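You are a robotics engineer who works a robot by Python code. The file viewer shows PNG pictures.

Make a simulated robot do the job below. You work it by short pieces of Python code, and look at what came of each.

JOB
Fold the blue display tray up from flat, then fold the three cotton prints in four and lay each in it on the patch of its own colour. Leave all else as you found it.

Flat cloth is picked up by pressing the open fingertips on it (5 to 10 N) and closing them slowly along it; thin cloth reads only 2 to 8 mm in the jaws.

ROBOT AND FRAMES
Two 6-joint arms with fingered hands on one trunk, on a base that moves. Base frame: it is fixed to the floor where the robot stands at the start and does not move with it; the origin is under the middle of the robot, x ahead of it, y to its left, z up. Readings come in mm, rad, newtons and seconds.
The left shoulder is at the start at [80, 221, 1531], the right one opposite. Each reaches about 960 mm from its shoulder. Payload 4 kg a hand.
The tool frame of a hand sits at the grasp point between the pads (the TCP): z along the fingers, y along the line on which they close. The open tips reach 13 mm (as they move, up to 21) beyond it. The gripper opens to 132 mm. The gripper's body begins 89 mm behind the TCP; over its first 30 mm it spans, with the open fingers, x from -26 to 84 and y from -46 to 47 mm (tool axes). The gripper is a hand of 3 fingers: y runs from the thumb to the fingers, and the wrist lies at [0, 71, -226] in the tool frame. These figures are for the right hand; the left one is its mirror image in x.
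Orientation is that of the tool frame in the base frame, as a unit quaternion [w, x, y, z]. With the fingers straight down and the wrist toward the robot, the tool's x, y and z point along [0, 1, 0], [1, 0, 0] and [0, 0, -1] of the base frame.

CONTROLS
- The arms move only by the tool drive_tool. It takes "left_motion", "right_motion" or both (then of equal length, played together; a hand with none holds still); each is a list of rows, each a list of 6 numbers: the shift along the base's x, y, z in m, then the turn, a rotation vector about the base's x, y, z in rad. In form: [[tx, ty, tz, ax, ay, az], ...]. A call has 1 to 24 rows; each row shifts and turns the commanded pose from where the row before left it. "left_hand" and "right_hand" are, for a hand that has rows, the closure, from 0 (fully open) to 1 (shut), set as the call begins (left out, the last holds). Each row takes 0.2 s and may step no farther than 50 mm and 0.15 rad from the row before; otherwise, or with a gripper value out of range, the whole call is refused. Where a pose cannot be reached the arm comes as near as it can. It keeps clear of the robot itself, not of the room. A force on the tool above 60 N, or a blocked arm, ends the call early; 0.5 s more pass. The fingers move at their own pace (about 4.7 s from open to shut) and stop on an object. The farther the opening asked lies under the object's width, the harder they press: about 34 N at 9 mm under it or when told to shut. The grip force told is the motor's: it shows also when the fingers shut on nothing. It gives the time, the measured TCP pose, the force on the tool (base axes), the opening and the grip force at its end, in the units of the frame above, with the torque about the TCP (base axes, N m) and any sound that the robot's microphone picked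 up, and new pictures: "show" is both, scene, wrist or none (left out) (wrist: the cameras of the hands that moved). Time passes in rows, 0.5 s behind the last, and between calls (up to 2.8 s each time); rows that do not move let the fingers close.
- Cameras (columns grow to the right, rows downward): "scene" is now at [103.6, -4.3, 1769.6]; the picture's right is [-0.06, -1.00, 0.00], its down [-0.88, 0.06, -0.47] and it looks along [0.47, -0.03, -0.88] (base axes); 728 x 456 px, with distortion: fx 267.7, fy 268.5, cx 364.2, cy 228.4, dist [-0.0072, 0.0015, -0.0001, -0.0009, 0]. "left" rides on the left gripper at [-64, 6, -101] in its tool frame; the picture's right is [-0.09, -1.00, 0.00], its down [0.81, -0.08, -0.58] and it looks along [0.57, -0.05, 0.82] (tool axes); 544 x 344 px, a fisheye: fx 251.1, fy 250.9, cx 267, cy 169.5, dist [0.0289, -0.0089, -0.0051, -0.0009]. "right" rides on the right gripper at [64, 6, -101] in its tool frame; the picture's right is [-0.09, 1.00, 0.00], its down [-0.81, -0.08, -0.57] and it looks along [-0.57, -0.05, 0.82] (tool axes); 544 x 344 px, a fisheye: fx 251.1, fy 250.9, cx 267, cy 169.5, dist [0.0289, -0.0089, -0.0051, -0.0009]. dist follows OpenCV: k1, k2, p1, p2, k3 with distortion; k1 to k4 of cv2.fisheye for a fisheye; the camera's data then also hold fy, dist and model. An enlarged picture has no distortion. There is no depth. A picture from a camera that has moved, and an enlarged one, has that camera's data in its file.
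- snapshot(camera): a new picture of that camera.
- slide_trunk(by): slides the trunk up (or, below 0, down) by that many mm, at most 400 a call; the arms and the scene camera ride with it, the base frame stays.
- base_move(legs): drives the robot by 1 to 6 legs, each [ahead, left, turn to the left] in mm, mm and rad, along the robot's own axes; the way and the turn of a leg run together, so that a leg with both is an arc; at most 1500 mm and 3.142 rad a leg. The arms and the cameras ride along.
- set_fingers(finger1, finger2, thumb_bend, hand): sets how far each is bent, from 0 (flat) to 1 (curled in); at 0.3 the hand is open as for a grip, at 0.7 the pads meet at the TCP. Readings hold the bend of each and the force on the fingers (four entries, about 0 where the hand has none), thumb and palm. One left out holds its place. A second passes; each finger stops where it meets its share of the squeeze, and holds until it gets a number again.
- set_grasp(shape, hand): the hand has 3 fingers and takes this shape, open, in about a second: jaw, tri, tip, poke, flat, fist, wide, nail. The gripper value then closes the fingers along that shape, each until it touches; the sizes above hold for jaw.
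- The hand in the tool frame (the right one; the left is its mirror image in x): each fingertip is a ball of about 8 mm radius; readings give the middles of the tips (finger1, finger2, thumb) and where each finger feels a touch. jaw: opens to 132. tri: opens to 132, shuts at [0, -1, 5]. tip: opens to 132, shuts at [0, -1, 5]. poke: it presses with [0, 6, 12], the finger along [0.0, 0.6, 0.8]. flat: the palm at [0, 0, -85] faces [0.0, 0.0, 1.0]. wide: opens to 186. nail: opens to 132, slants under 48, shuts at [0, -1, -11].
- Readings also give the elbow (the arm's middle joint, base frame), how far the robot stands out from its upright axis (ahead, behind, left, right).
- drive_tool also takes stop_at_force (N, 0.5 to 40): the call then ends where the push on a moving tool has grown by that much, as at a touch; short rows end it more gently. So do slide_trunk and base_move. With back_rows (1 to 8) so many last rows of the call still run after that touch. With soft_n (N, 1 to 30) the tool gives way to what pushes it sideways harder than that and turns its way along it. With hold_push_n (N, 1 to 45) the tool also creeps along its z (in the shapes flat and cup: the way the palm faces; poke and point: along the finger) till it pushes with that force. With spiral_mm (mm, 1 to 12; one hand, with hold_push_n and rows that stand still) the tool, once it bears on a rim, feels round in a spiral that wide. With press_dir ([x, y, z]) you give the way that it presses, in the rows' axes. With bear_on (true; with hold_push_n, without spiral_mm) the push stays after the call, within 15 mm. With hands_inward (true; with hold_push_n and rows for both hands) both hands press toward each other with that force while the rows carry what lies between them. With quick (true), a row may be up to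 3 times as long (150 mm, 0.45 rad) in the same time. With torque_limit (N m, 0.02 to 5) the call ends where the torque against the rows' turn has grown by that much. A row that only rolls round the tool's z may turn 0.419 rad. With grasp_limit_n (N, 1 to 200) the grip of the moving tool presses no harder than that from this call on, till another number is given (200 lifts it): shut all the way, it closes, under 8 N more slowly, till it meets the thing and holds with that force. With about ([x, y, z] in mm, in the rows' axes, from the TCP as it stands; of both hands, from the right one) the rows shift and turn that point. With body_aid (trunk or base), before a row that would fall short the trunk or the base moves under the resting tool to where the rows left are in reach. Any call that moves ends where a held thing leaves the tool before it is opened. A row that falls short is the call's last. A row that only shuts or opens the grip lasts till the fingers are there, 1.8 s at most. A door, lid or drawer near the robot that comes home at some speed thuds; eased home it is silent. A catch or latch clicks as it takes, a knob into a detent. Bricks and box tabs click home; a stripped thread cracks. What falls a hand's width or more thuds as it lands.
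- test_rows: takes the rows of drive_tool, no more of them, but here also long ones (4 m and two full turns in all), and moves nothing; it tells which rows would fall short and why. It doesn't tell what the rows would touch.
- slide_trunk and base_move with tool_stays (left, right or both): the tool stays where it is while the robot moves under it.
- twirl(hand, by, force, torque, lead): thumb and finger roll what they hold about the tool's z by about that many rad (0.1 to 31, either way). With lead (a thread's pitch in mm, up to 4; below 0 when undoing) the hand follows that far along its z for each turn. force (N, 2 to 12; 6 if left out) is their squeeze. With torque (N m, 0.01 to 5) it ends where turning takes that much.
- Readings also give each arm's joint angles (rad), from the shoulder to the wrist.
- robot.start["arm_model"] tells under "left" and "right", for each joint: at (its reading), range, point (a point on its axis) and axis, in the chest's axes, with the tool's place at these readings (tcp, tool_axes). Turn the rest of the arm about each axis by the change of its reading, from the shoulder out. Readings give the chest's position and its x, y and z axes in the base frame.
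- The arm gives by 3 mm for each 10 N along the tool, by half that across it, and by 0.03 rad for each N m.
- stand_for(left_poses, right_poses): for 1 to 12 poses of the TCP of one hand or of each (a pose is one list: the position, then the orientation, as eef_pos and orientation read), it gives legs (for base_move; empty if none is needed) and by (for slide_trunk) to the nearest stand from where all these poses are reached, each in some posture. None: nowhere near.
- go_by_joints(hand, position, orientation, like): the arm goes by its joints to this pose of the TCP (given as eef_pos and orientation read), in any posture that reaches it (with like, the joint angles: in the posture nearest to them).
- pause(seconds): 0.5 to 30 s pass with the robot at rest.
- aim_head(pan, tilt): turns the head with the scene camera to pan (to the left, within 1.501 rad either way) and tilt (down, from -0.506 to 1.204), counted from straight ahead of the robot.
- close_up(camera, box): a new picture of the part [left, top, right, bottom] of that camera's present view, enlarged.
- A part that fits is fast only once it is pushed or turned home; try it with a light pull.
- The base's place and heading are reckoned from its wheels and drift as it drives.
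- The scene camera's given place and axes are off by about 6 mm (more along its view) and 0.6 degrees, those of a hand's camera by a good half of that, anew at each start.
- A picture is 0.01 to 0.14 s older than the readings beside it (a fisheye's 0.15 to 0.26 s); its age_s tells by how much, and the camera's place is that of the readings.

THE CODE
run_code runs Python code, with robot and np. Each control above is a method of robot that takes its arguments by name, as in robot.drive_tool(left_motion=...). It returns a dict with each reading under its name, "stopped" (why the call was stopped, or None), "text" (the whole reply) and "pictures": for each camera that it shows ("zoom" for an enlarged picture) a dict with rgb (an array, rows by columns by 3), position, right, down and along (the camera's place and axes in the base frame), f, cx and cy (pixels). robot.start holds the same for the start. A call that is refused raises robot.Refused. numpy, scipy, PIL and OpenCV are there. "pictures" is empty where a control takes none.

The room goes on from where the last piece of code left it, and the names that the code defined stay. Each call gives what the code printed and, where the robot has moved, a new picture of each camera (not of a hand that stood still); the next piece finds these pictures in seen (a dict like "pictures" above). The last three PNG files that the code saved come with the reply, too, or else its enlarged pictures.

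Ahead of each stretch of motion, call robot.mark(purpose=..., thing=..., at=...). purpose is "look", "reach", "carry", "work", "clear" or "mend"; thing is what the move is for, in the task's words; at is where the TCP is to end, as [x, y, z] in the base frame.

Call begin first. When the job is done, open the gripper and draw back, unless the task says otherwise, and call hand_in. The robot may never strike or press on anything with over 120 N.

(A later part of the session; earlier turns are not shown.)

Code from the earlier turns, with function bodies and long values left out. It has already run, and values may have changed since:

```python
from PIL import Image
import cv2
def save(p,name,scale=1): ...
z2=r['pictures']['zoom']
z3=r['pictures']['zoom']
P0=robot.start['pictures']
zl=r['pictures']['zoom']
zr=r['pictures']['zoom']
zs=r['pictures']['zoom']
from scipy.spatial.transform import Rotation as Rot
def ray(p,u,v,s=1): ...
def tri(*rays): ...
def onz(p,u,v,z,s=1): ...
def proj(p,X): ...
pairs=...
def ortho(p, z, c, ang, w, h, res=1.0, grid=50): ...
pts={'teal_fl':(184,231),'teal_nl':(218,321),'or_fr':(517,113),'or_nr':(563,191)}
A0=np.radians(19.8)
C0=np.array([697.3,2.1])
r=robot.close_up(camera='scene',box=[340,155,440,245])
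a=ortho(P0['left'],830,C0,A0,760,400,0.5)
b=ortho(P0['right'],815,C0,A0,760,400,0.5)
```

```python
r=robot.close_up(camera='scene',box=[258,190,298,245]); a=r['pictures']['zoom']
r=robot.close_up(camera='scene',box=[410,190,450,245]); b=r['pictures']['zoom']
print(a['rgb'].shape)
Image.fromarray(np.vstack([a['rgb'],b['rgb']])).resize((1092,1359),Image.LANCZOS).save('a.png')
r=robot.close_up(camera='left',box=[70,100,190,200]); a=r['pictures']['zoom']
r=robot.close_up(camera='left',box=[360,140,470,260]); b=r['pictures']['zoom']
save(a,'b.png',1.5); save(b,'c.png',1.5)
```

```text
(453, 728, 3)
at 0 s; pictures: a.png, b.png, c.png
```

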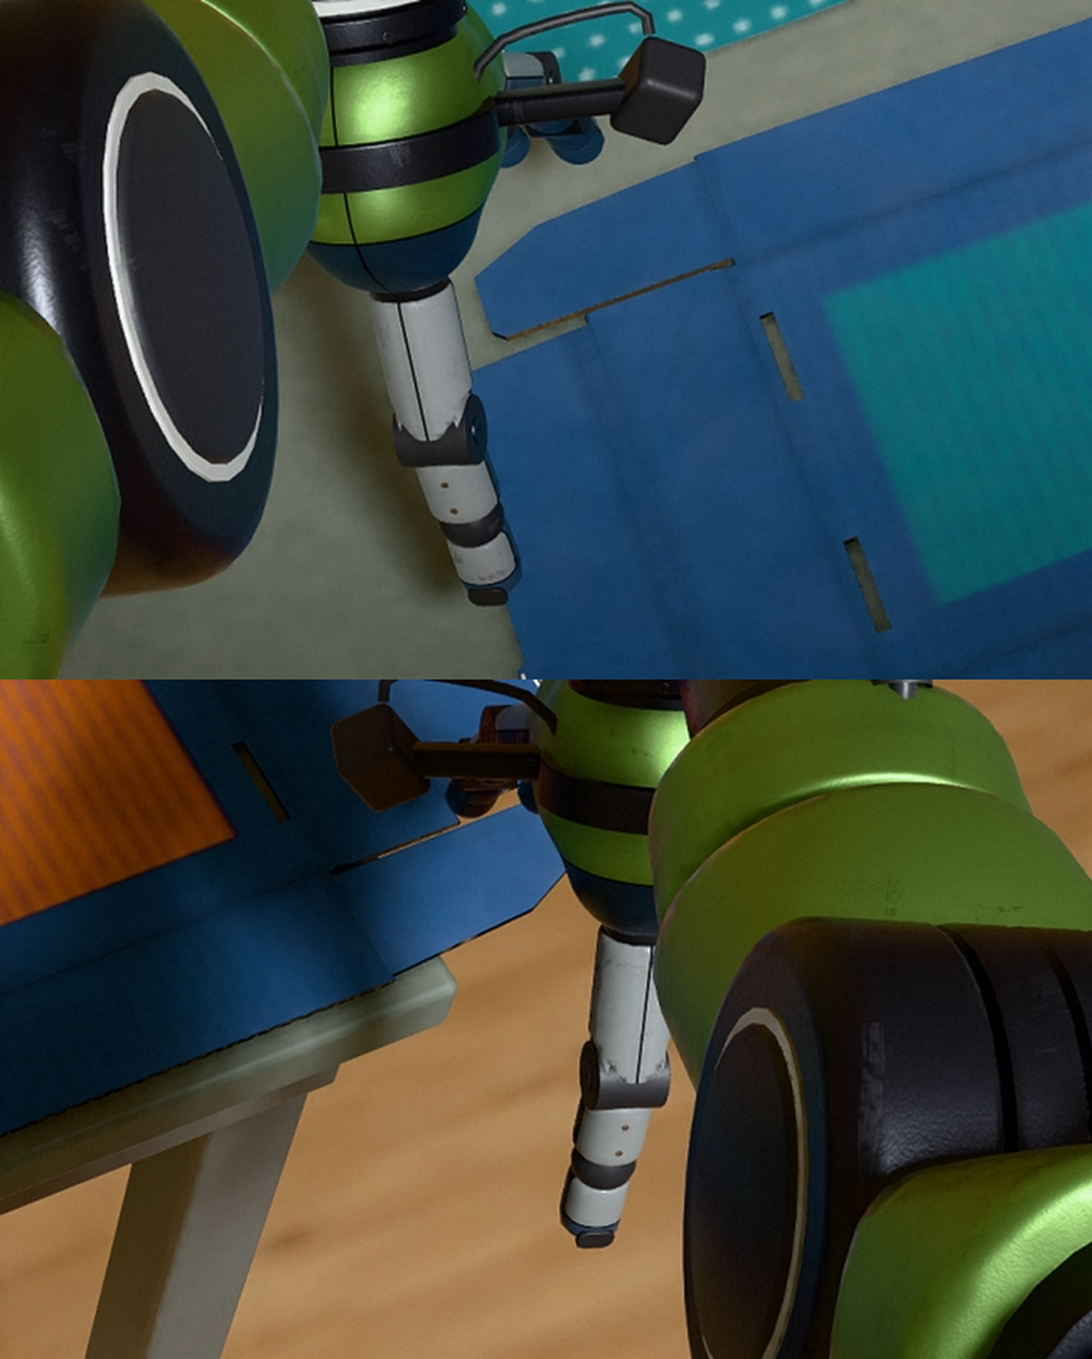

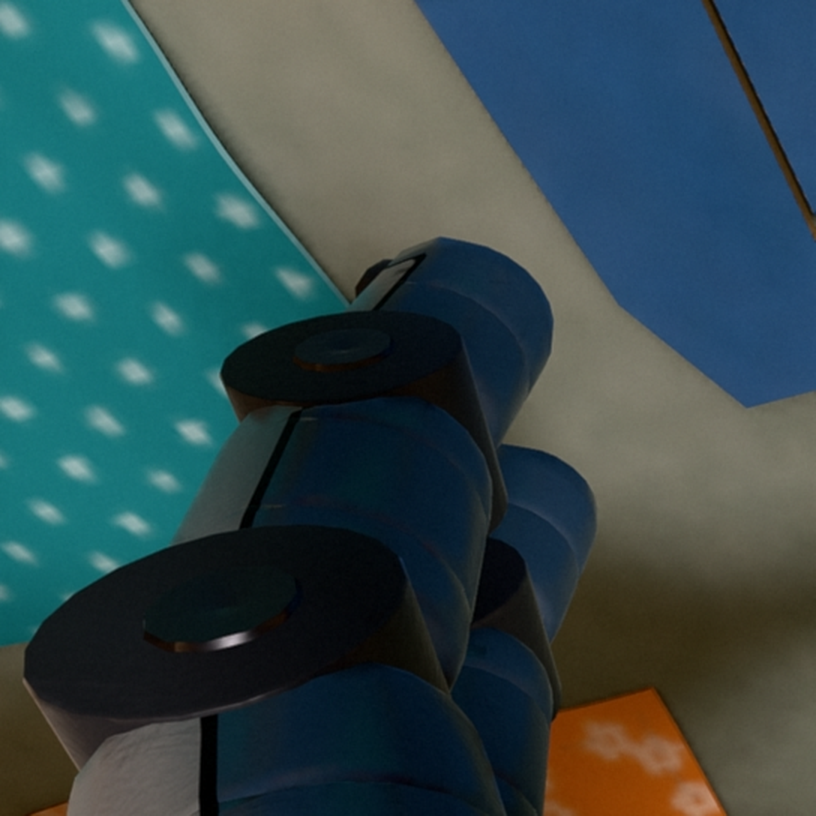

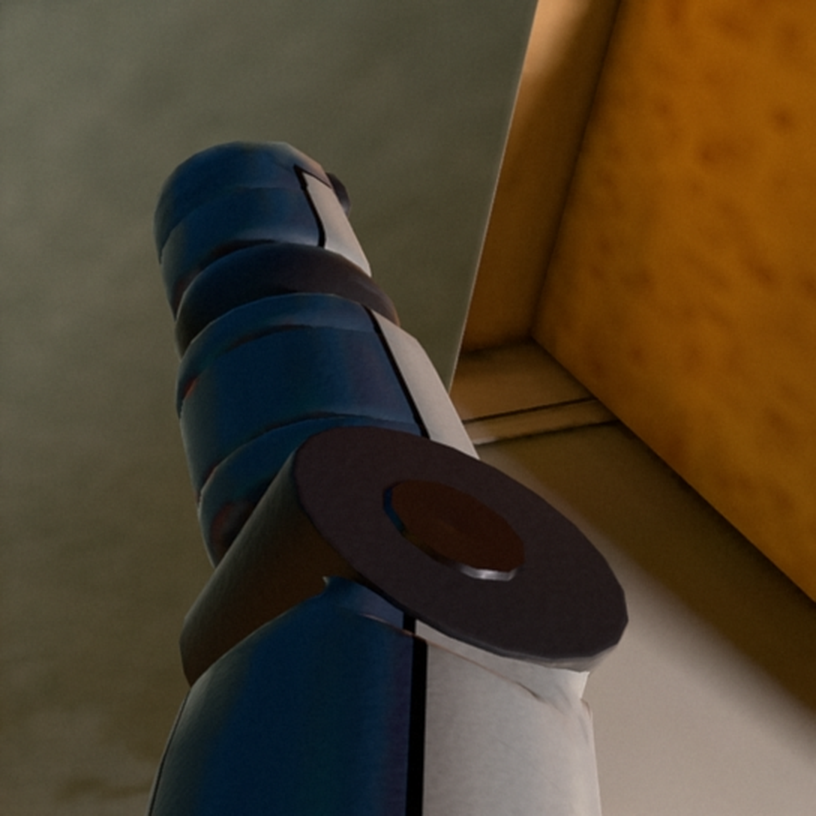

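```python
from scipy.optimize import least_squares
AM=robot.start['arm_model']
JI=[0,1,3,4,5,6]
def rodr(a,t):
    K=np.array([[0,-a[2],a[1]],[a[2],0,-a[0]],[-a[1],a[0],0]]); return np.eye(3)+np.sin(t)*K+(1-np.cos(t))*K@K
ARM={}
for h in ('left','right'):
    m=AM[h]; ax=np.array(m['axis'],float)[JI]; ax/=np.linalg.norm(ax,axis=1)[:,None]
    U,_,Vt=np.linalg.svd(np.array(m['tool_axes'],float).T)
    ARM[h]=dict(at=np.array(m['at'])[JI],rg=np.array(m['range'])[JI],pt=np.array(m['point'],float)[JI],ax=ax,p=np.array(m['tcp'],float),R=U@Vt)
def fk(h,q,full=False):
    m=ARM[h]; R=np.eye(3); t=np.zeros(3); pts=[];axs=[]
    for i in range(6):
        pts.append(R@m['pt'][i]+t); axs.append(R@m['ax'][i])
        Ri=rodr(m['ax'][i],q[i]-m['at'][i]); ti=m['pt'][i]-Ri@m['pt'][i]
        t=R@ti+t; R=R@Ri
    p=R@m['p']+t; Rt=R@m['R']
    return (p,Rt,np.array(pts),np.array(axs)) if full else (p,Rt)
def ik(h,p,R,q0,it=60):
    m=ARM[h]; q=np.clip(np.array(q0,float),m['rg'][:,0],m['rg'][:,1])
    for k in range(it):
        pp,RR,pts,axs=fk(h,q,True)
        e=np.r_[(p-pp)/300,Rot.from_matrix(R@RR.T).as_rotvec()]
        if np.linalg.norm(e)<2e-4: break
        J=np.vstack([np.cross(axs,pp-pts).T/300,axs.T])
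        dq=J.T@np.linalg.solve(J@J.T+1e-3*np.eye(6),e)
        dq*=min(1,0.4/np.abs(dq).max())
        q=np.clip(q+dq,m['rg'][:,0],m['rg'][:,1])
    return q,np.linalg.norm(e[:3])*300,np.linalg.norm(e[3:])
def Rz(a): return rodr([0,0,1],a)
DOWN=np.array([[0,1,0],[1,0,0],[0,0,-1.]]).T
def ori(yaw,tilt=0,roll=0):
    # yaw: direction thumb->fingers (deg, 0=ahead); tilt: fingers' tips swing toward that direction; roll: about that direction
    return Rz(np.radians(yaw))@rodr([1,0,0],np.radians(roll))@rodr([0,1,0],-np.radians(tilt))@DOWN
def q0of(h,r): return np.array(r[h+'_joint angles'])[JI]
print(ori(0,20))
np.set_printoptions(precision=2,suppress=True,linewidth=150)
# stand study: tray centre (after drag) at distance D ahead, chest height Hc
poses={'left':[('hold',(0,0,13),-90+180,0),('hold0',(72,40,13),90,0),('Lflap',(-75,275,-5),-20,15),('Lroll',(0,200,60),-90,15),('Llock',(0,215,25),90,15)],
'right':[('near',(-130,-150,-5),0,18),('far',(130,-222,-5),165,15),('Rflap',(0,-320,-5),90,15),('Rroll',(0,-200,60),90,15),('Rlock',(0,-215,25),-90,15),('hold',(0,0,13),-90,0)]}
for D in (450,520):
  for Hc in (1400,1470,1530):
    print('D',D,'Hc',Hc)
    for h in poses:
        for n,p,y,t in poses[h]:
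            q=ARM[h]['at'].copy()
            P=np.array(p,float)+[D,0,830-Hc]
            for f in np.linspace(0.1,1,10):
                q,ep,er=ik(h,ARM[h]['p']*(1-f)+P*f,ori(y*f,t*f),q)
            print('  ',h,n,q,round(ep,1),round(er,2))
```

```text
[[ 0.   0.9  0.3]
 [ 1.   0.   0. ]
 [ 0.   0.3 -0.9]]
D 450 Hc 1400
   left hold [-0.38  0.06  1.73  0.64 -1.51  2.01] 0.0 0.0
   left hold0 [-0.24  0.21  1.54  0.68 -1.56  1.87] 0.0 0.0
   left Lflap [ 0.16 -0.18  1.97 -0.25 -2.01 -0.61] 37.0 0.16
   left Lroll [-0.08  0.02  1.95 -0.47 -1.97 -1.68] 0.0 0.0
   left Llock [ 0.01 -0.    1.87  0.46 -1.85  1.69] 0.0 0.0
   right near [-0.28 -0.34  2.11  0.13 -2.01  0.33] 29.2 0.12
   right far [-0.    0.31  1.38 -0.12 -1.28 -2.87] 0.0 0.0
   right Rflap [ 0.23  0.01  1.77 -0.43 -1.67 -1.87] 0.0 0.0
   right Rroll [-0.08  0.02  1.95 -0.47 -1.97 -1.68] 0.0 0.0
   right Rlock [ 0.01 -0.    1.87  0.46 -1.85  1.69] 0.0 0.0
   right hold [-0.38  0.06  1.73  0.64 -1.51  2.01] 0.0 0.0
D 450 Hc 1470
   left hold [-0.38  0.06  1.53  0.66 -1.35  1.88] 0.0 0.0
   left hold0 [-0.24  0.22  1.33  0.69 -1.4   1.75] 0.0 0.0
   left Lflap [ 0.16 -0.18  1.76 -0.23 -1.96 -0.56] 0.0 0.0
   left Lroll [-0.08 -0.01  1.78 -0.45 -1.79 -1.58] 0.0 0.0
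   left Llock [ 0.01 -0.02  1.69  0.44 -1.67  1.6 ] 0.0 0.0
   right near [-0.28 -0.34  1.89  0.11 -1.93  0.3 ] 0.0 0.0
   right far [-0.    0.33  1.15 -0.13 -1.07 -2.84] 0.0 0.0
   right Rflap [ 0.23  0.01  1.56 -0.43 -1.48 -1.79] 0.0 0.0
   right Rroll [-0.08 -0.01  1.78 -0.45 -1.79 -1.58] 0.0 0.0
   right Rlock [ 0.01 -0.02  1.69  0.44 -1.67  1.6 ] 0.0 0.0
   right hold [-0.38  0.06  1.53  0.66 -1.35  1.88] 0.0 0.0
D 450 Hc 1530
   left hold [-0.38  0.09  1.32  0.69 -1.2   1.76] 0.0 0.0
   left hold0 [-0.24  0.26  1.09  0.72 -1.25  1.62] 0.0 0.0
   left Lflap [ 0.16 -0.15  1.56 -0.21 -1.79 -0.52] 0.0 0.0
   left Lroll [-0.08 -0.01  1.61 -0.44 -1.63 -1.51] 0.0 0.0
   left Llock [ 0.01 -0.    1.49  0.44 -1.51  1.53] 0.0 0.0
   right near [-0.29 -0.31  1.69  0.11 -1.76  0.29] 0.0 0.0
   right far [-0.    0.4   0.87 -0.15 -0.85 -2.8 ] 0.0 0.0
   right Rflap [ 0.23  0.04  1.35 -0.44 -1.31 -1.71] 0.0 0.0
   right Rroll [-0.08 -0.01  1.61 -0.44 -1.63 -1.51] 0.0 0.0
   right Rlock [ 0.01 -0.    1.49  0.44 -1.51  1.53] 0.0 0.0
   right hold [-0.38  0.09  1.32  0.69 -1.2   1.76] 0.0 0.0
D 520 Hc 1400
   left hold [-0.33  0.24  1.51  0.66 -1.5   1.93] 0.0 0.0
   left hold0 [-0.21  0.41  1.26  0.68 -1.51  1.8 ] 0.0 0.0
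   left Lflap [ 0.13  0.    1.78 -0.24 -2.01 -0.58] 38.1 0.16
   left Lroll [-0.07  0.2   1.73 -0.47 -1.93 -1.67] 0.0 0.0
   left Llock [ 0.01  0.18  1.65  0.45 -1.81  1.68] 0.0 0.0
   right near [-0.22 -0.16  1.96  0.1  -2.01  0.26] 38.8 0.17
   right far [-0.    0.53  1.04 -0.12 -1.16 -2.85] 0.0 0.0
   right Rflap [ 0.2   0.19  1.54 -0.43 -1.64 -1.82] 0.0 0.0
   right Rroll [-0.07  0.2   1.73 -0.47 -1.93 -1.67] 0.0 0.0
   right Rlock [ 0.01  0.18  1.65  0.45 -1.81  1.68] 0.0 0.0
   right hold [-0.33  0.24  1.51  0.66 -1.5   1.93] 0.0 0.0
D 520 Hc 1470
   left hold [-0.33  0.25  1.29  0.68 -1.34  1.81] 0.0 0.0
   left hold0 [-0.21  0.44  1.01  0.7  -1.34  1.65] 0.0 0.0
   left Lflap [ 0.13  0.    1.57 -0.21 -1.96 -0.53] 0.0 0.0
   left Lroll [-0.07  0.17  1.56 -0.44 -1.75 -1.58] 0.0 0.0
   left Llock [ 0.01  0.17  1.46  0.44 -1.63  1.59] 0.0 0.0
   right near [-0.22 -0.16  1.74  0.09 -1.96  0.24] 0.0 0.0
   right far [-0.    0.6   0.71 -0.14 -0.9  -2.81] 0.0 0.0
   right Rflap [ 0.2   0.2   1.33 -0.43 -1.46 -1.74] 0.0 0.0
   right Rroll [-0.07  0.17  1.56 -0.44 -1.75 -1.58] 0.0 0.0
   right Rlock [ 0.01  0.17  1.46  0.44 -1.63  1.59] 0.0 0.0
   right hold [-0.33  0.25  1.29  0.68 -1.34  1.81] 0.0 0.0
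D 520 Hc 1530
   left hold [-0.33  0.29  1.05  0.72 -1.19  1.67] 0.0 0.0
   left hold0 [-0.21  0.53  0.67  0.76 -1.16  1.48] 0.0 0.0
   left Lflap [ 0.13  0.04  1.36 -0.2  -1.79 -0.49] 0.0 0.0
   left Lroll [-0.07  0.18  1.38 -0.43 -1.59 -1.5 ] 0.0 0.0
   left Llock [ 0.01  0.19  1.25  0.44 -1.47  1.51] 0.0 0.0
   right near [-0.22 -0.13  1.54  0.09 -1.78  0.23] 0.0 0.0
   right far [-0.    0.62  0.53 -0.15 -0.73 -2.8 ] 14.7 0.01
   right Rflap [ 0.2   0.25  1.09 -0.45 -1.28 -1.65] 0.0 0.0
   right Rroll [-0.07  0.18  1.38 -0.43 -1.59 -1.5 ] 0.0 0.0
   right Rlock [ 0.01  0.19  1.25  0.44 -1.47  1.51] 0.0 0.0
   right hold [-0.33  0.29  1.05  0.72 -1.19  1.67] 0.0 0.0
at 0 s; pictures: none, as the robot has not moved
```

```python
def leg_to(r,xy,head):
    x,y,h=r['robot x, y, heading']; th=head-h
    d=(Rz(-h-th/2)[:2,:2]@(np.array(xy)-[x,y]))/(np.sinc(th/2/np.pi))
    return [float(d[0]),float(d[1]),float(th)]
tgt=C0+Rz(A0)[:2,:2]@np.array([-522,-30])
lg=leg_to(robot.start,tgt,A0); print(tgt,lg)
robot.mark(purpose='reach',thing='blue display tray',at=[697,2,900])
S=robot.base_move(legs=[lg]); print(S['text'])
```

```text
[ 216.32 -202.95] [179.22647608742773, -239.7601542659321, 0.3425751918948773]
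clock: 2.9
left_eef_pos: [694.9, 273.2, 918.4]
left_orientation: [-0.001, 0.577, 0.817, -0.006]
left_wrist_force: [0.2, -0.6, -0.1]
left_ft_torque: [0.09, 0.03, -0.03]
left_opening: 132.0
left_finger_force: 0.1
left_shape: jaw
left_bend: [0.3, 0.3, 0.3]
left_finger forces: [0.0, 0.0, 0.0, 0.1, 0.0, 0.0]
left_fingertips: [[-11.9, 74.2, 4.5], [12.4, 74.1, 4.8], [0.0, -74.7, 3.8]]
left_joint angles: [0.08, 0.794, 0.0, 0.449, -0.07, -1.946, -0.079]
left_elbow: [484.0, 147.0, 1295.0]
right_eef_pos: [872.0, -278.0, 920.8]
right_orientation: [0.0, 0.576, 0.817, -0.001]
right_wrist_force: [0.7, 0.2, 0.4]
right_ft_torque: [-0.05, 0.11, -0.02]
right_opening: 132.0
right_finger_force: 0.1
right_shape: jaw
right_bend: [0.3, 0.3, 0.3]
right_finger forces: [0.0, 0.0, 0.1, 0.0, 0.0, 0.0]
right_fingertips: [[12.5, 74.7, 5.3], [-11.6, 74.5, 4.6], [0.5, -75.3, 4.8]]
right_joint angles: [0.152, 0.702, 0.0, 0.592, -0.091, -1.986, -0.166]
right_elbow: [631.0, -338.0, 1269.0]
trunk travel left (down, up): [-783.0, 57.0]
robot x, y, heading: [215.7, -211.5, 0.345]
stands out: [740.0, 290.0, 340.0, 330.0]
chest position: [208.6, -176.1, 1533.2]
chest axes: [[0.9419, 0.3359, -0.0031], [-0.3359, 0.9416, -0.0214], [-0.0043, 0.0212, 0.9998]]
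head pan, tilt: [-0.065, 1.08]
at 3 s; pictures: scene, right, left
```

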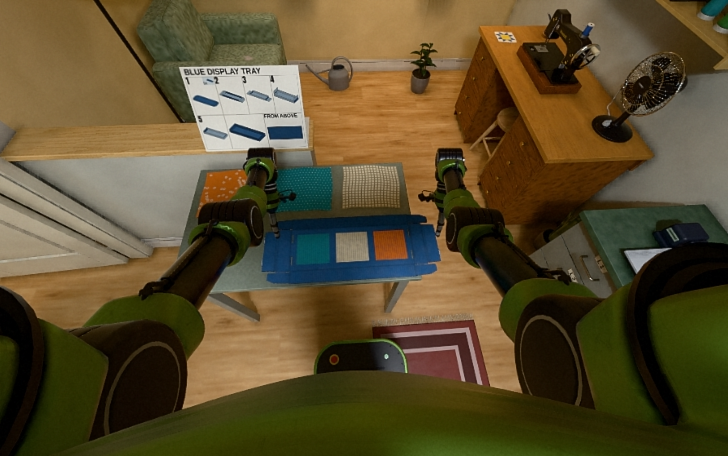

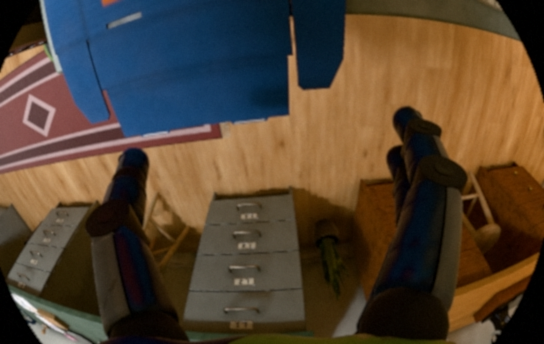

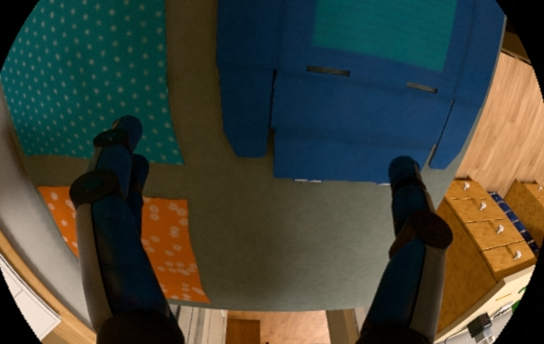

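```python
P1=dict(seen)
print('rug corner before',onz(P0['scene'],384,290,5),'after',onz(P1['scene'],372,326,5))
r=robot.close_up(camera='scene',box=[255,200,450,295]); z2=r['pictures']['zoom']
Image.fromarray(ortho(z2,830,C0,A0,760,400,0.5)).save('a.png')
a=ortho(P1['left'],830,C0,A0,760,400,0.5); b=ortho(P1['right'],830,C0,A0,760,400,0.5)
a[:,760:]=b[:,760:]
Image.fromarray(a).save('b.png')
r=robot.close_up(camera='scene',box=[175,135,445,305]); z3=r['pictures']['zoom']; save(z3,'c.png',1.5)
```

```text
rug corner before [ 566.07 -166.6     5.  ] after [ 563.95 -157.95    5.  ]
at 3 s; pictures: a.png, b.png, c.png
```

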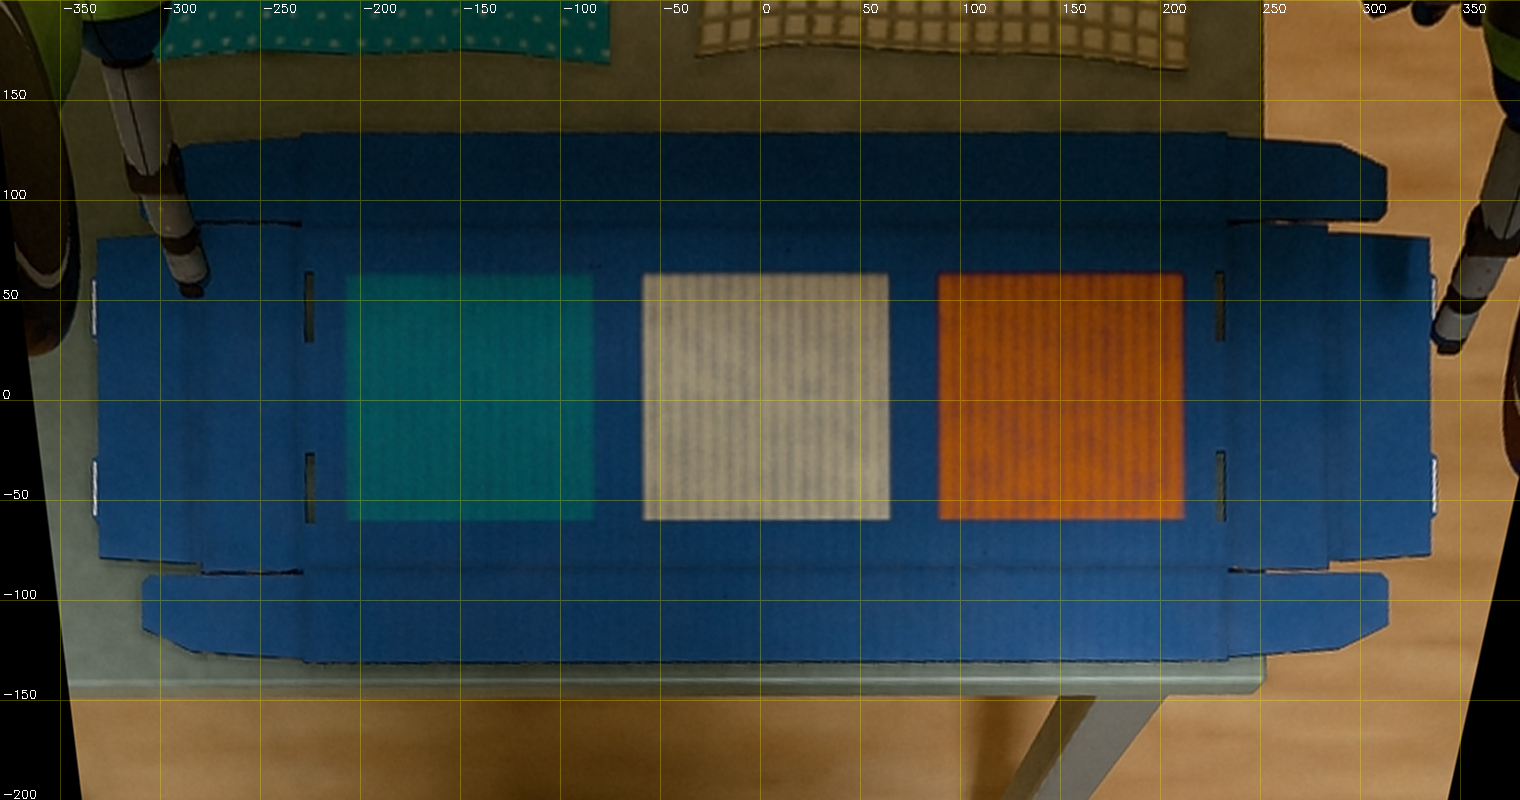

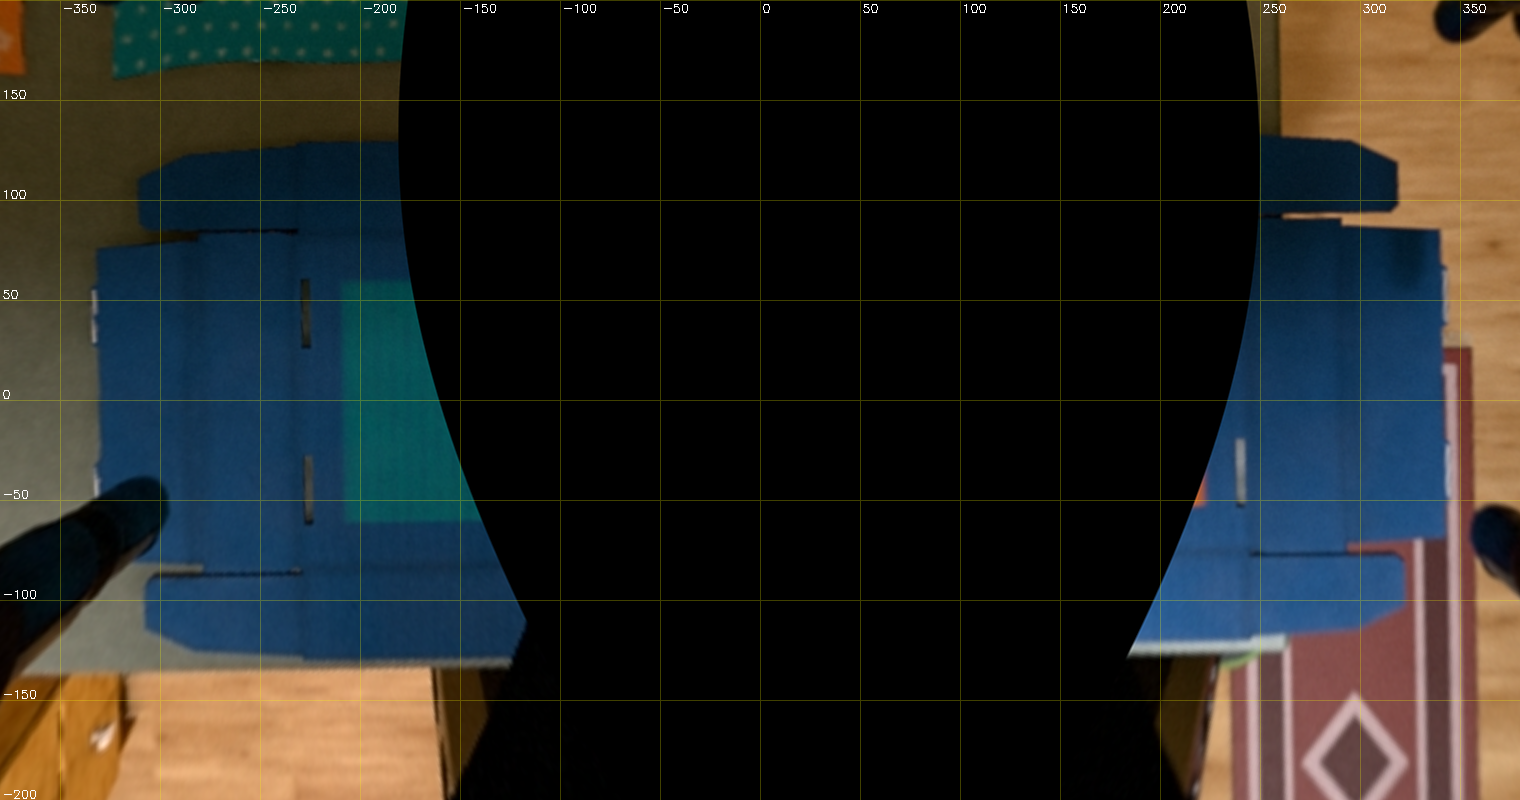

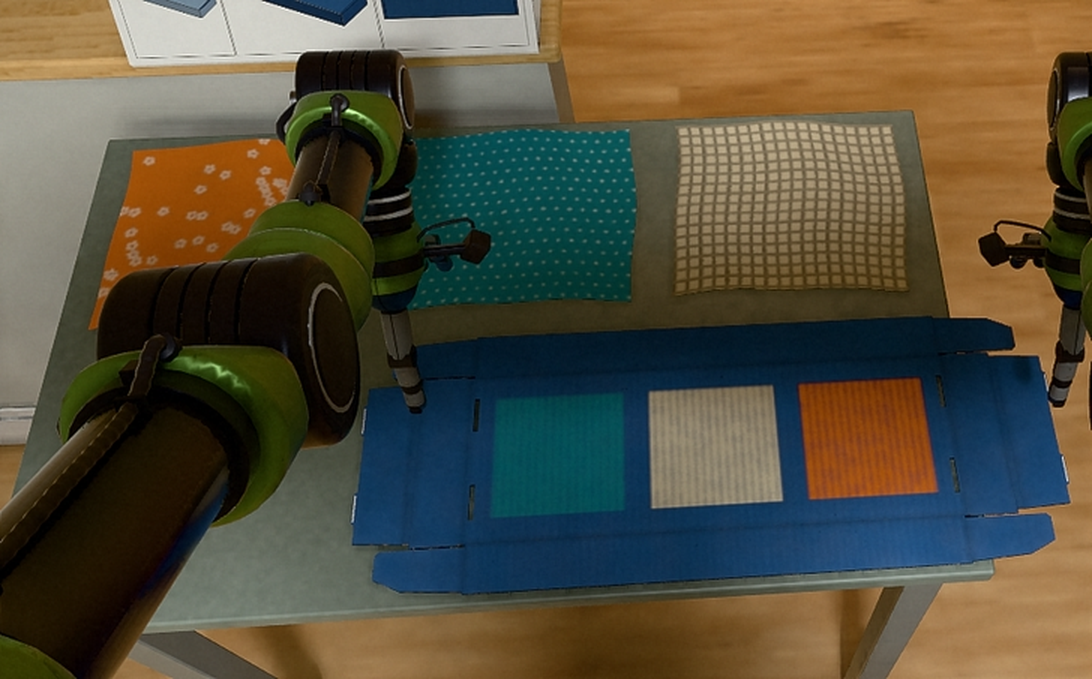

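```python
from scipy.spatial.transform import Slerp
from scipy.interpolate import PchipInterpolator
ZT=828.0
def TW(p): return Rz(A0)@np.array(p,float)+np.array([C0[0],C0[1],ZT])
def WT(p): return Rz(-A0)@(np.array(p,float)-np.array([C0[0],C0[1],ZT]))
def q2R(q): return Rot.from_quat([q[1],q[2],q[3],q[0]]).as_matrix()
def meas(h,r=None):
    r=r or S
    return WT(r[h+'_eef_pos']),Rz(-A0)@q2R(r[h+'_orientation'])
CMD={}
def sync(h=None):
    for k in ([h] if h else ['left','right']): CMD[k]=meas(k)
def tips(h,r=None):
    r=r or S; p,R=meas(h,r); return p+np.array(r[h+'_fingertips'])@R.T
def force(h,r=None):
    r=r or S; return Rz(-A0)@np.array(r[h+'_wrist_force'])
def rep(hs=('left','right')):
    print('t',S['clock'],'stopped:',S['stopped'])
    for ln in S['text'].split('\n'):
        if any(w in ln.lower() for w in ('sound','click','thud','short','heard','crack','mean')): print('  >>',ln)
    for h in hs:
        p,R=meas(h); print(' ',h,'p',p.round(1),'cmd-p',(CMD[h][0]-p).round(1),'drot',Rot.from_matrix(CMD[h][1]@R.T).as_rotvec().round(3).tolist(),'F',force(h).round(1),'open',S[h+'_opening'],'grip',S[h+'_finger_force'],'ff',S[h+'_finger forces'],'q',q0of(h,S))
def path(start,wps,step=40,rstep=0.13,n=None,smooth=True,ease=True):
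    # wps: list of (p,R); returns list of poses (without the start)
    P=[np.array(start[0],float)]+[np.array(w[0],float) for w in wps]; Rs=[start[1]]+[w[1] for w in wps]
    c=[0]
    for i in range(1,len(P)):
        c.append(c[-1]+max(np.linalg.norm(P[i]-P[i-1])/step,np.linalg.norm(Rot.from_matrix(Rs[i]@Rs[i-1].T).as_rotvec())/rstep,1e-3))
    c=np.array(c)
    fp=PchipInterpolator(c,np.array(P)) if (smooth and len(P)>2) else (lambda s: np.stack([np.interp(s,c,np.array(P)[:,k]) for k in range(3)],-1))
    sl=Slerp(c,Rot.from_matrix(np.array(Rs)))
    N=n or max(1,int(np.ceil(c[-1]+(1 if ease and c[-1]>2 else 0))))
    while True:
        w=np.ones(N)
        if ease and N>3: w[0]=w[-1]=0.5
        s=np.clip(np.cumsum(w)/w.sum()*c[-1],0,c[-1])
        out=list(zip(fp(s),sl(s).as_matrix()))
        rw=np.array(torows(start,out))
        if n or (np.linalg.norm(rw[:,:3],axis=1).max()<0.0495 and np.linalg.norm(rw[:,3:],axis=1).max()<0.149): return out
        N+=1
def torows(start,poses):
    rows=[];p,R=start
    for pp,RR in poses:
        rows.append(list(Rz(A0)@(np.array(pp)-p)/1000)+list(Rz(A0)@Rot.from_matrix(RR@R.T).as_rotvec())); p,R=np.array(pp),RR
    return [[float(x) for x in r] for r in rows]
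def chest():
    Rc=np.array(S['chest axes']).T; return np.array(S['chest position']),Rc
def check(h,poses,q=None,verbose=True):
    c,Rc=chest(); q=q0of(h,S) if q is None else q; worst=(0,0); mm=9; Q=[]
    for p,R in poses:
        q,ep,er=ik(h,Rc.T@(TW(p)-c),Rc.T@Rz(A0)@R,q); worst=(max(worst[0],ep),max(worst[1],er)); Q.append(q)
    Q=np.array(Q); rg=ARM[h]['rg']
    if verbose: print(h,'n',len(poses),'err',np.round(worst,2),'margin',np.minimum(Q-rg[:,0],rg[:,1]-Q).min(0),'min|q5|',np.abs(Q[:,4]).min().round(2),'end',q)
    return q
def run(L=None,R=None,lh=None,rh=None,**kw):
    global S
    n=max(len(L or []),len(R or []))
    if L: L=list(L)+[L[-1]]*(n-len(L))
    if R: R=list(R)+[R[-1]]*(n-len(R))
    k=int(np.ceil(n/24)); b=np.linspace(0,n,k+1).round().astype(int)
    for i in range(k):
        a={}
        if L:
            a['left_motion']=torows(CMD['left'],L[b[i]:b[i+1]])
            if lh is not None: a['left_hand']=float(lh)
        if R:
            a['right_motion']=torows(CMD['right'],R[b[i]:b[i+1]])
            if rh is not None: a['right_hand']=float(rh)
        S=robot.drive_tool(**a,**kw)
        if L: CMD['left']=L[b[i+1]-1]
        if R: CMD['right']=R[b[i+1]-1]
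        if S['stopped']:
            print('STOPPED',S['stopped']); return S
    return S
def go(L=None,R=None,lh=None,rh=None,step=40,rstep=0.13,dry=False,smooth=True,**kw):
    pl=path(CMD['left'],L,step,rstep,smooth=smooth) if L else None; pr=path(CMD['right'],R,step,rstep,smooth=smooth) if R else None
    if pl and pr:
        n=max(len(pl),len(pr)); pl=path(CMD['left'],L,step,rstep,n=n,smooth=smooth); pr=path(CMD['right'],R,step,rstep,n=n,smooth=smooth)
    if dry:
        if pl: check('left',pl)
        if pr: check('right',pr)
        return
    return run(pl,pr,lh,rh,**kw)
def mark(purpose,thing,p): robot.mark(purpose=purpose,thing=thing,at=[float(round(x)) for x in TW(p)])
sync(); rep()
Lw=[((0,30,45),ori(90))]; Rw=[((-120,-260,75),ori(0,8)),((-245,-190,50),ori(0,15))]
go(Lw,Rw,dry=True)
mark('reach','blue display tray',(0,30,15))
S=robot.set_grasp(shape='poke',hand='right'); print(S['right_fingertips'],S['right_bend'])
go(Lw,Rw); rep()
```

```text
t 2.9 stopped: None
  left p [ 89.6 255.9  90.4] cmd-p [0. 0. 0.] drot [0.0, 0.0, 0.0] F [-0.  -0.6 -0.1] open 132.0 grip 0.1 ff [0.0, 0.0, 0.0, 0.1, 0.0, 0.0] q [ 0.08  0.79  0.45 -0.07 -1.95 -0.08]
  right p [  69.5 -322.7   92.8] cmd-p [0. 0. 0.] drot [0.0, 0.0, 0.0] F [ 0.7 -0.   0.4] open 132.0 grip 0.1 ff [0.0, 0.0, 0.1, 0.0, 0.0, 0.0] q [ 0.15  0.7   0.59 -0.09 -1.99 -0.17]
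left n 14 err [0.03 0.  ] margin [1.63 1.34 0.34 2.18 0.03 1.31] min|q5| 1.33 end [-0.24  0.23  1.23  0.68 -1.33  1.69]
right n 14 err [45.16  0.19] margin [1.67 0.72 0.65 2.75 0.   2.8 ] min|q5| 1.91 end [-0.2  -0.43  1.92  0.11 -1.91  0.21]
[[12.0, 14.1, -21.5], [-12.3, 14.4, -21.5], [0.4, 25.4, -13.6]] [0.74, 0.74, 0.78]
t 6.3 stopped: None
  >> right hand out of reach, approached as far as the arm can: row 1 (row 1: joint 5 at its end (1 is at the shoulder); short by 13.0 mm and 0.017 rad)
  left p [ 84.6 245.   89.7] cmd-p [ -84.6 -215.   -44.7] drot [0.004, -0.005, 1.518] F [ 0.   0.1 -0.2] open 132.0 grip 0.1 ff [0.1, 0.0, 0.0, 0.1, 0.0, 0.0] q [ 0.07  0.73  0.57 -0.03 -2.   -0.01]
  right p [  69.7 -324.9   90.4] cmd-p [-314.7  134.9  -40.4] drot [-0.001, -0.265, 0.003] F [ 0.5 -0.1 -0.3] open 0.0 grip 0.0 ff [0.0, 0.0, 0.1, 0.0, 0.0, 0.0] q [ 0.15  0.7   0.58 -0.09 -1.98 -0.17]
at 6 s; pictures: scene, right, left
```

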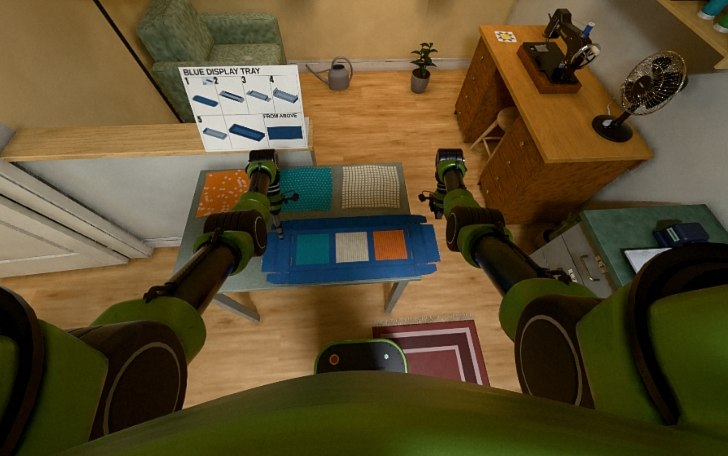

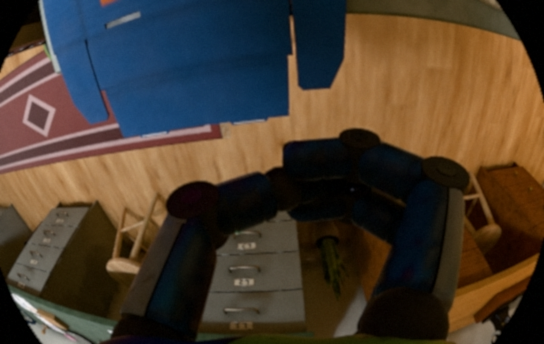

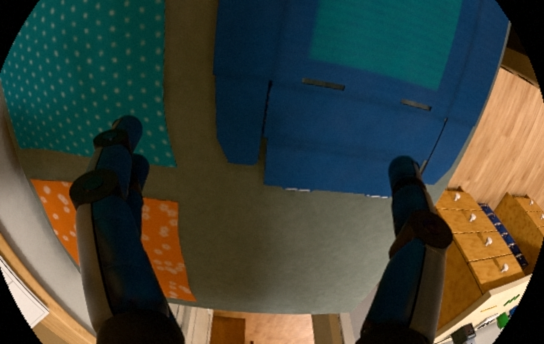

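```python
print(S['text'])
r=robot.close_up(camera='right',box=[100,60,500,344]); save(r['pictures']['zoom'],'a.png',1.5)
```

```text
clock: 6.3
left_eef_pos: [693.9, 261.3, 917.7]
left_orientation: [-0.002, 0.553, 0.833, -0.002]
left_wrist_force: [0.0, 0.1, -0.2]
left_ft_torque: [-0.01, 0.02, 0.0]
left_opening: 132.0
left_finger_force: 0.1
left_shape: jaw
left_bend: [0.3, 0.3, 0.3]
left_finger forces: [0.1, 0.0, 0.0, 0.1, 0.0, 0.0]
left_fingertips: [[-11.9, 74.2, 4.5], [12.4, 74.1, 4.8], [0.0, -74.7, 3.8]]
left_joint angles: [0.07, 0.73, 0.0, 0.569, -0.026, -1.997, -0.007]
left_elbow: [472.0, 138.0, 1277.0]
right_eef_pos: [872.9, -280.0, 918.4]
right_orientation: [-0.001, 0.576, 0.817, -0.001]
right_wrist_force: [0.5, 0.1, -0.3]
right_ft_torque: [-0.03, 0.08, 0.0]
right_opening: 0.0
right_finger_force: 0.0
right_shape: poke
right_bend: [0.75, 0.75, 0.87]
right_finger forces: [0.0, 0.0, 0.1, 0.0, 0.0, 0.0]
right_fingertips: [[12.8, 15.2, -23.9], [-12.2, 14.2, -24.2], [-0.6, 24.8, -17.3]]
right_joint angles: [0.154, 0.705, 0.0, 0.581, -0.091, -1.977, -0.166]
right_elbow: [632.0, -339.0, 1270.0]
right hand out of reach, approached as far as the arm can: row 1 (row 1: joint 5 at its end (1 is at the shoulder); short by 13.0 mm and 0.017 rad)
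left joints allow a turn about the tool's z of: [2.967, -2.967]
right joints allow a turn about the tool's z of: [3.142, -2.793]
trunk travel left (down, up): [-783.0, 57.0]
robot x, y, heading: [215.9, -211.6, 0.345]
stands out: [740.0, 290.0, 330.0, 330.0]
chest position: [210.2, -177.9, 1533.3]
chest axes: [[0.942, 0.3356, -0.0036], [-0.3356, 0.9418, -0.02], [-0.0033, 0.0201, 0.9998]]
head pan, tilt: [-0.065, 1.08]
at 6 s; pictures: a.png
```

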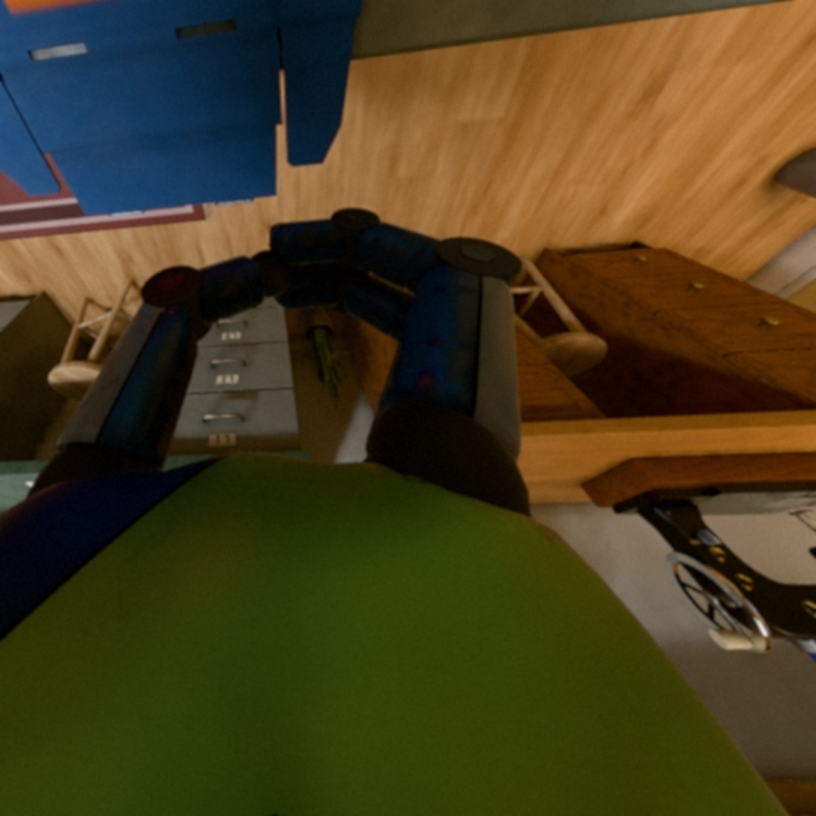

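```python
def check(h,poses,q=None,verbose=True):
    c,Rc=chest(); q=q0of(h,S) if q is None else q; worst=(0,0); Q=[]
    for p,R in poses:
        q,ep,er=ik(h,Rc.T@(TW(p)-c),Rc.T@Rz(A0)@R,q); worst=(max(worst[0],ep),max(worst[1],er)); Q.append(q)
    Q=np.array(Q); rg=ARM[h]['rg']; mg=np.minimum(Q-rg[:,0],rg[:,1]-Q).min(0)
    ok=worst[0]<1 and worst[1]<0.01
    if verbose or not ok: print(h,'n',len(poses),'err',np.round(worst,2),'margin',mg,'min|q5|',np.abs(Q[:,4]).min().round(2),'end',q)
    check.q=q
    return ok
class Halt(Exception): pass
def run(L=None,R=None,lh=None,rh=None,**kw):
    global S
    n=max(len(L or []),len(R or []))
    if L: L=list(L)+[L[-1]]*(n-len(L))
    if R: R=list(R)+[R[-1]]*(n-len(R))
    for h,x in (('left',L),('right',R)):
        if x and not check(h,x,verbose=False): raise Halt('model says out of reach: '+h)
    k=int(np.ceil(n/24)); b=np.linspace(0,n,k+1).round().astype(int)
    for i in range(k):
        a={}
        if L:
            a['left_motion']=torows(CMD['left'],L[b[i]:b[i+1]])
            if lh is not None: a['left_hand']=float(lh)
        if R:
            a['right_motion']=torows(CMD['right'],R[b[i]:b[i+1]])
            if rh is not None: a['right_hand']=float(rh)
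        S=robot.drive_tool(**a,**kw)
        if L: CMD['left']=L[b[i+1]-1]
        if R: CMD['right']=R[b[i+1]-1]
        short='out of reach' in S['text'] or 'short by' in S['text']
        if S['stopped'] or short or 'hold_push_n' in kw or 'soft_n' in kw:
            if L: sync('left')
            if R: sync('right')
        if short:
            rep(); raise Halt('fell short')
        if S['stopped']:
            print('STOPPED',S['stopped'])
            if 'stop_at_force' not in kw: rep(); raise Halt('stopped')
            return S
    return S
sync()
Lw=[((0,30,45),ori(90))]; Rw=[((40,-318,82),ori(0,9)),((-110,-270,60),ori(0,22)),((-245,-190,40),ori(0,25))]
go(Lw,Rw,dry=True)
pl=path(CMD['left'],Lw,n=15); pr=path(CMD['right'],Rw,n=15)
print(robot.test_rows(left_motion=torows(CMD['left'],pl),right_motion=torows(CMD['right'],pr))['text'])
```

```text
left n 13 err [0.01 0.  ] margin [1.63 1.38 0.49 2.18 0.01 1.32] min|q5| 1.34 end [-0.23  0.23  1.23  0.68 -1.34  1.69]
right n 13 err [2.39 0.01] margin [1.61 0.62 0.63 2.78 0.   2.75] min|q5| 1.66 end [-0.26 -0.53  1.94  0.08 -1.66  0.25]
right hand would fall short: row 1, 2, 3, 4, 5, 6, 7, 8, 9, 10, 11, 12, 13, 14, 15 (row 1: joint 5 at its end (1 is at the shoulder); short by 5.0 mm and 0.035 rad; another posture of the arm reaches the last pose; with body_aid the robot looks for a place from which the rows are in reach)
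left fingertips at the last pose, as now bent (base frame): [[673.0, 104.0, 868.0], [651.0, 96.0, 868.0], [713.0, -40.0, 868.0]]
right fingertips at the last pose, as now bent (base frame): [[530.0, -247.0, 896.0], [538.0, -270.0, 896.0], [545.0, -255.0, 895.0]]
at 6 s; pictures: scene
```

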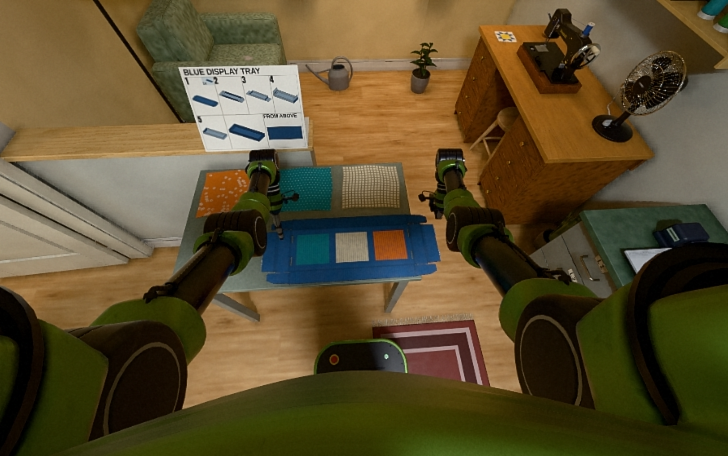

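```python
def qs(h,poses):
    c,Rc=chest(); q=q0of(h,S); out=[]
    for p,R in poses:
        q,ep,er=ik(h,Rc.T@(TW(p)-c),Rc.T@Rz(A0)@R,q); out.append(np.r_[q,ep])
    return np.array(out)
print(qs('right',[CMD['right']]),q0of('right',S))
Rw=[((62,-322,62),ori(0,10)),((-60,-290,45),ori(0,24)),((-245,-190,40),ori(0,25))]
pl=path(CMD['left'],Lw,n=15); pr=path(CMD['right'],Rw,n=15)
print(qs('right',pr)[:,[2,4,6]].T)
print(robot.test_rows(left_motion=torows(CMD['left'],pl),right_motion=torows(CMD['right'],pr))['text'])
```

```text
[[ 0.15  0.75  0.5  -0.09 -1.94 -0.16  0.04]] [ 0.15  0.7   0.58 -0.09 -1.98 -0.17]
[[ 0.59  0.76  0.92  1.09  1.28  1.44  1.56  1.63  1.7   1.76  1.81  1.85  1.89  1.93  1.94]
 [-1.93 -1.89 -1.88 -1.88 -1.87 -1.84 -1.8  -1.8  -1.79 -1.78 -1.76 -1.73 -1.71 -1.68 -1.66]
 [ 0.    0.    0.    0.    0.06  0.04  0.02  0.    0.    0.    0.01  0.01  0.01  0.01  0.  ]]
every row is in reach
left fingertips at the last pose, as now bent (base frame): [[673.0, 104.0, 868.0], [651.0, 96.0, 868.0], [713.0, -40.0, 868.0]]
right fingertips at the last pose, as now bent (base frame): [[530.0, -247.0, 896.0], [538.0, -270.0, 896.0], [545.0, -255.0, 895.0]]
at 6 s; pictures: scene
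```

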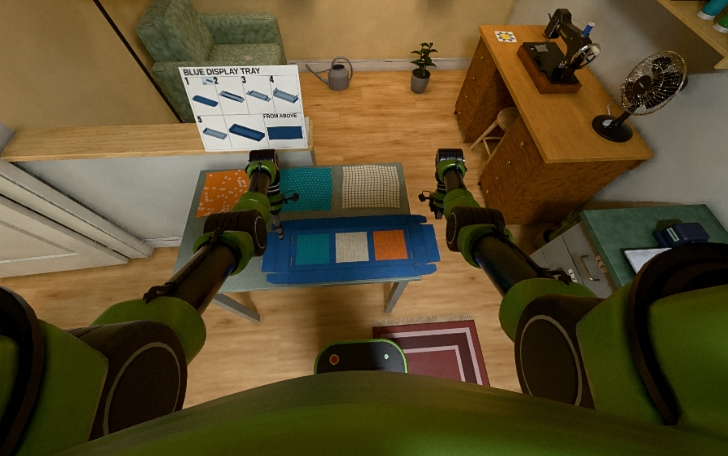

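```python
def check(h,poses,q=None,verbose=True):
    c,Rc=chest(); off=Rc.T@(np.array(S[h+'_eef_pos'])-c)-fk(h,q0of(h,S))[0]; off=np.array([0,0,min(0,off[2])]) if np.linalg.norm(off)<12 else np.zeros(3)
    q=q0of(h,S) if q is None else q; worst=(0,0); Q=[]
    for p,R in poses:
        q,ep,er=ik(h,Rc.T@(TW(p)-c)-off,Rc.T@Rz(A0)@R,q); worst=(max(worst[0],ep),max(worst[1],er)); Q.append(q)
    Q=np.array(Q); rg=ARM[h]['rg']; mg=np.minimum(Q-rg[:,0],rg[:,1]-Q).min(0)
    ok=worst[0]<1 and worst[1]<0.01
    if verbose or not ok: print(h,'n',len(poses),'err',np.round(worst,2),'margin',mg,'min|q5|',np.abs(Q[:,4]).min().round(2),'end',q)
    check.q=q
    return ok
mark('reach','blue display tray',(0,30,45))
run(pl,pr); rep(); print(S['right_fingertips'],S['right_bend'])
```

```text
t 10.8 stopped: None
  left p [ 0.3 29.4 44.5] cmd-p [-0.3  0.6  0.5] drot [-0.006, -0.001, -0.004] F [ 0.1 -0.1 -0.7] open 132.0 grip 0.0 ff [0.0, 0.0, 0.1, 0.1, 0.0, 0.0] q [-0.24  0.22  1.24  0.67 -1.33  1.7 ]
  right p [-244.4 -189.6   39.7] cmd-p [-0.6 -0.4  0.3] drot [0.001, -0.002, -0.001] F [ 1.1 -0.2  0.5] open 0.0 grip 0.1 ff [0.1, 0.1, 0.0, 0.0, 0.0, 0.1] q [-0.26 -0.53  1.94  0.09 -1.66  0.25]
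[[12.8, 15.2, -23.9], [-12.2, 14.2, -24.2], [0.9, 26.4, -18.1]] [0.75, 0.75, 0.86]
at 11 s; pictures: scene, right, left
```

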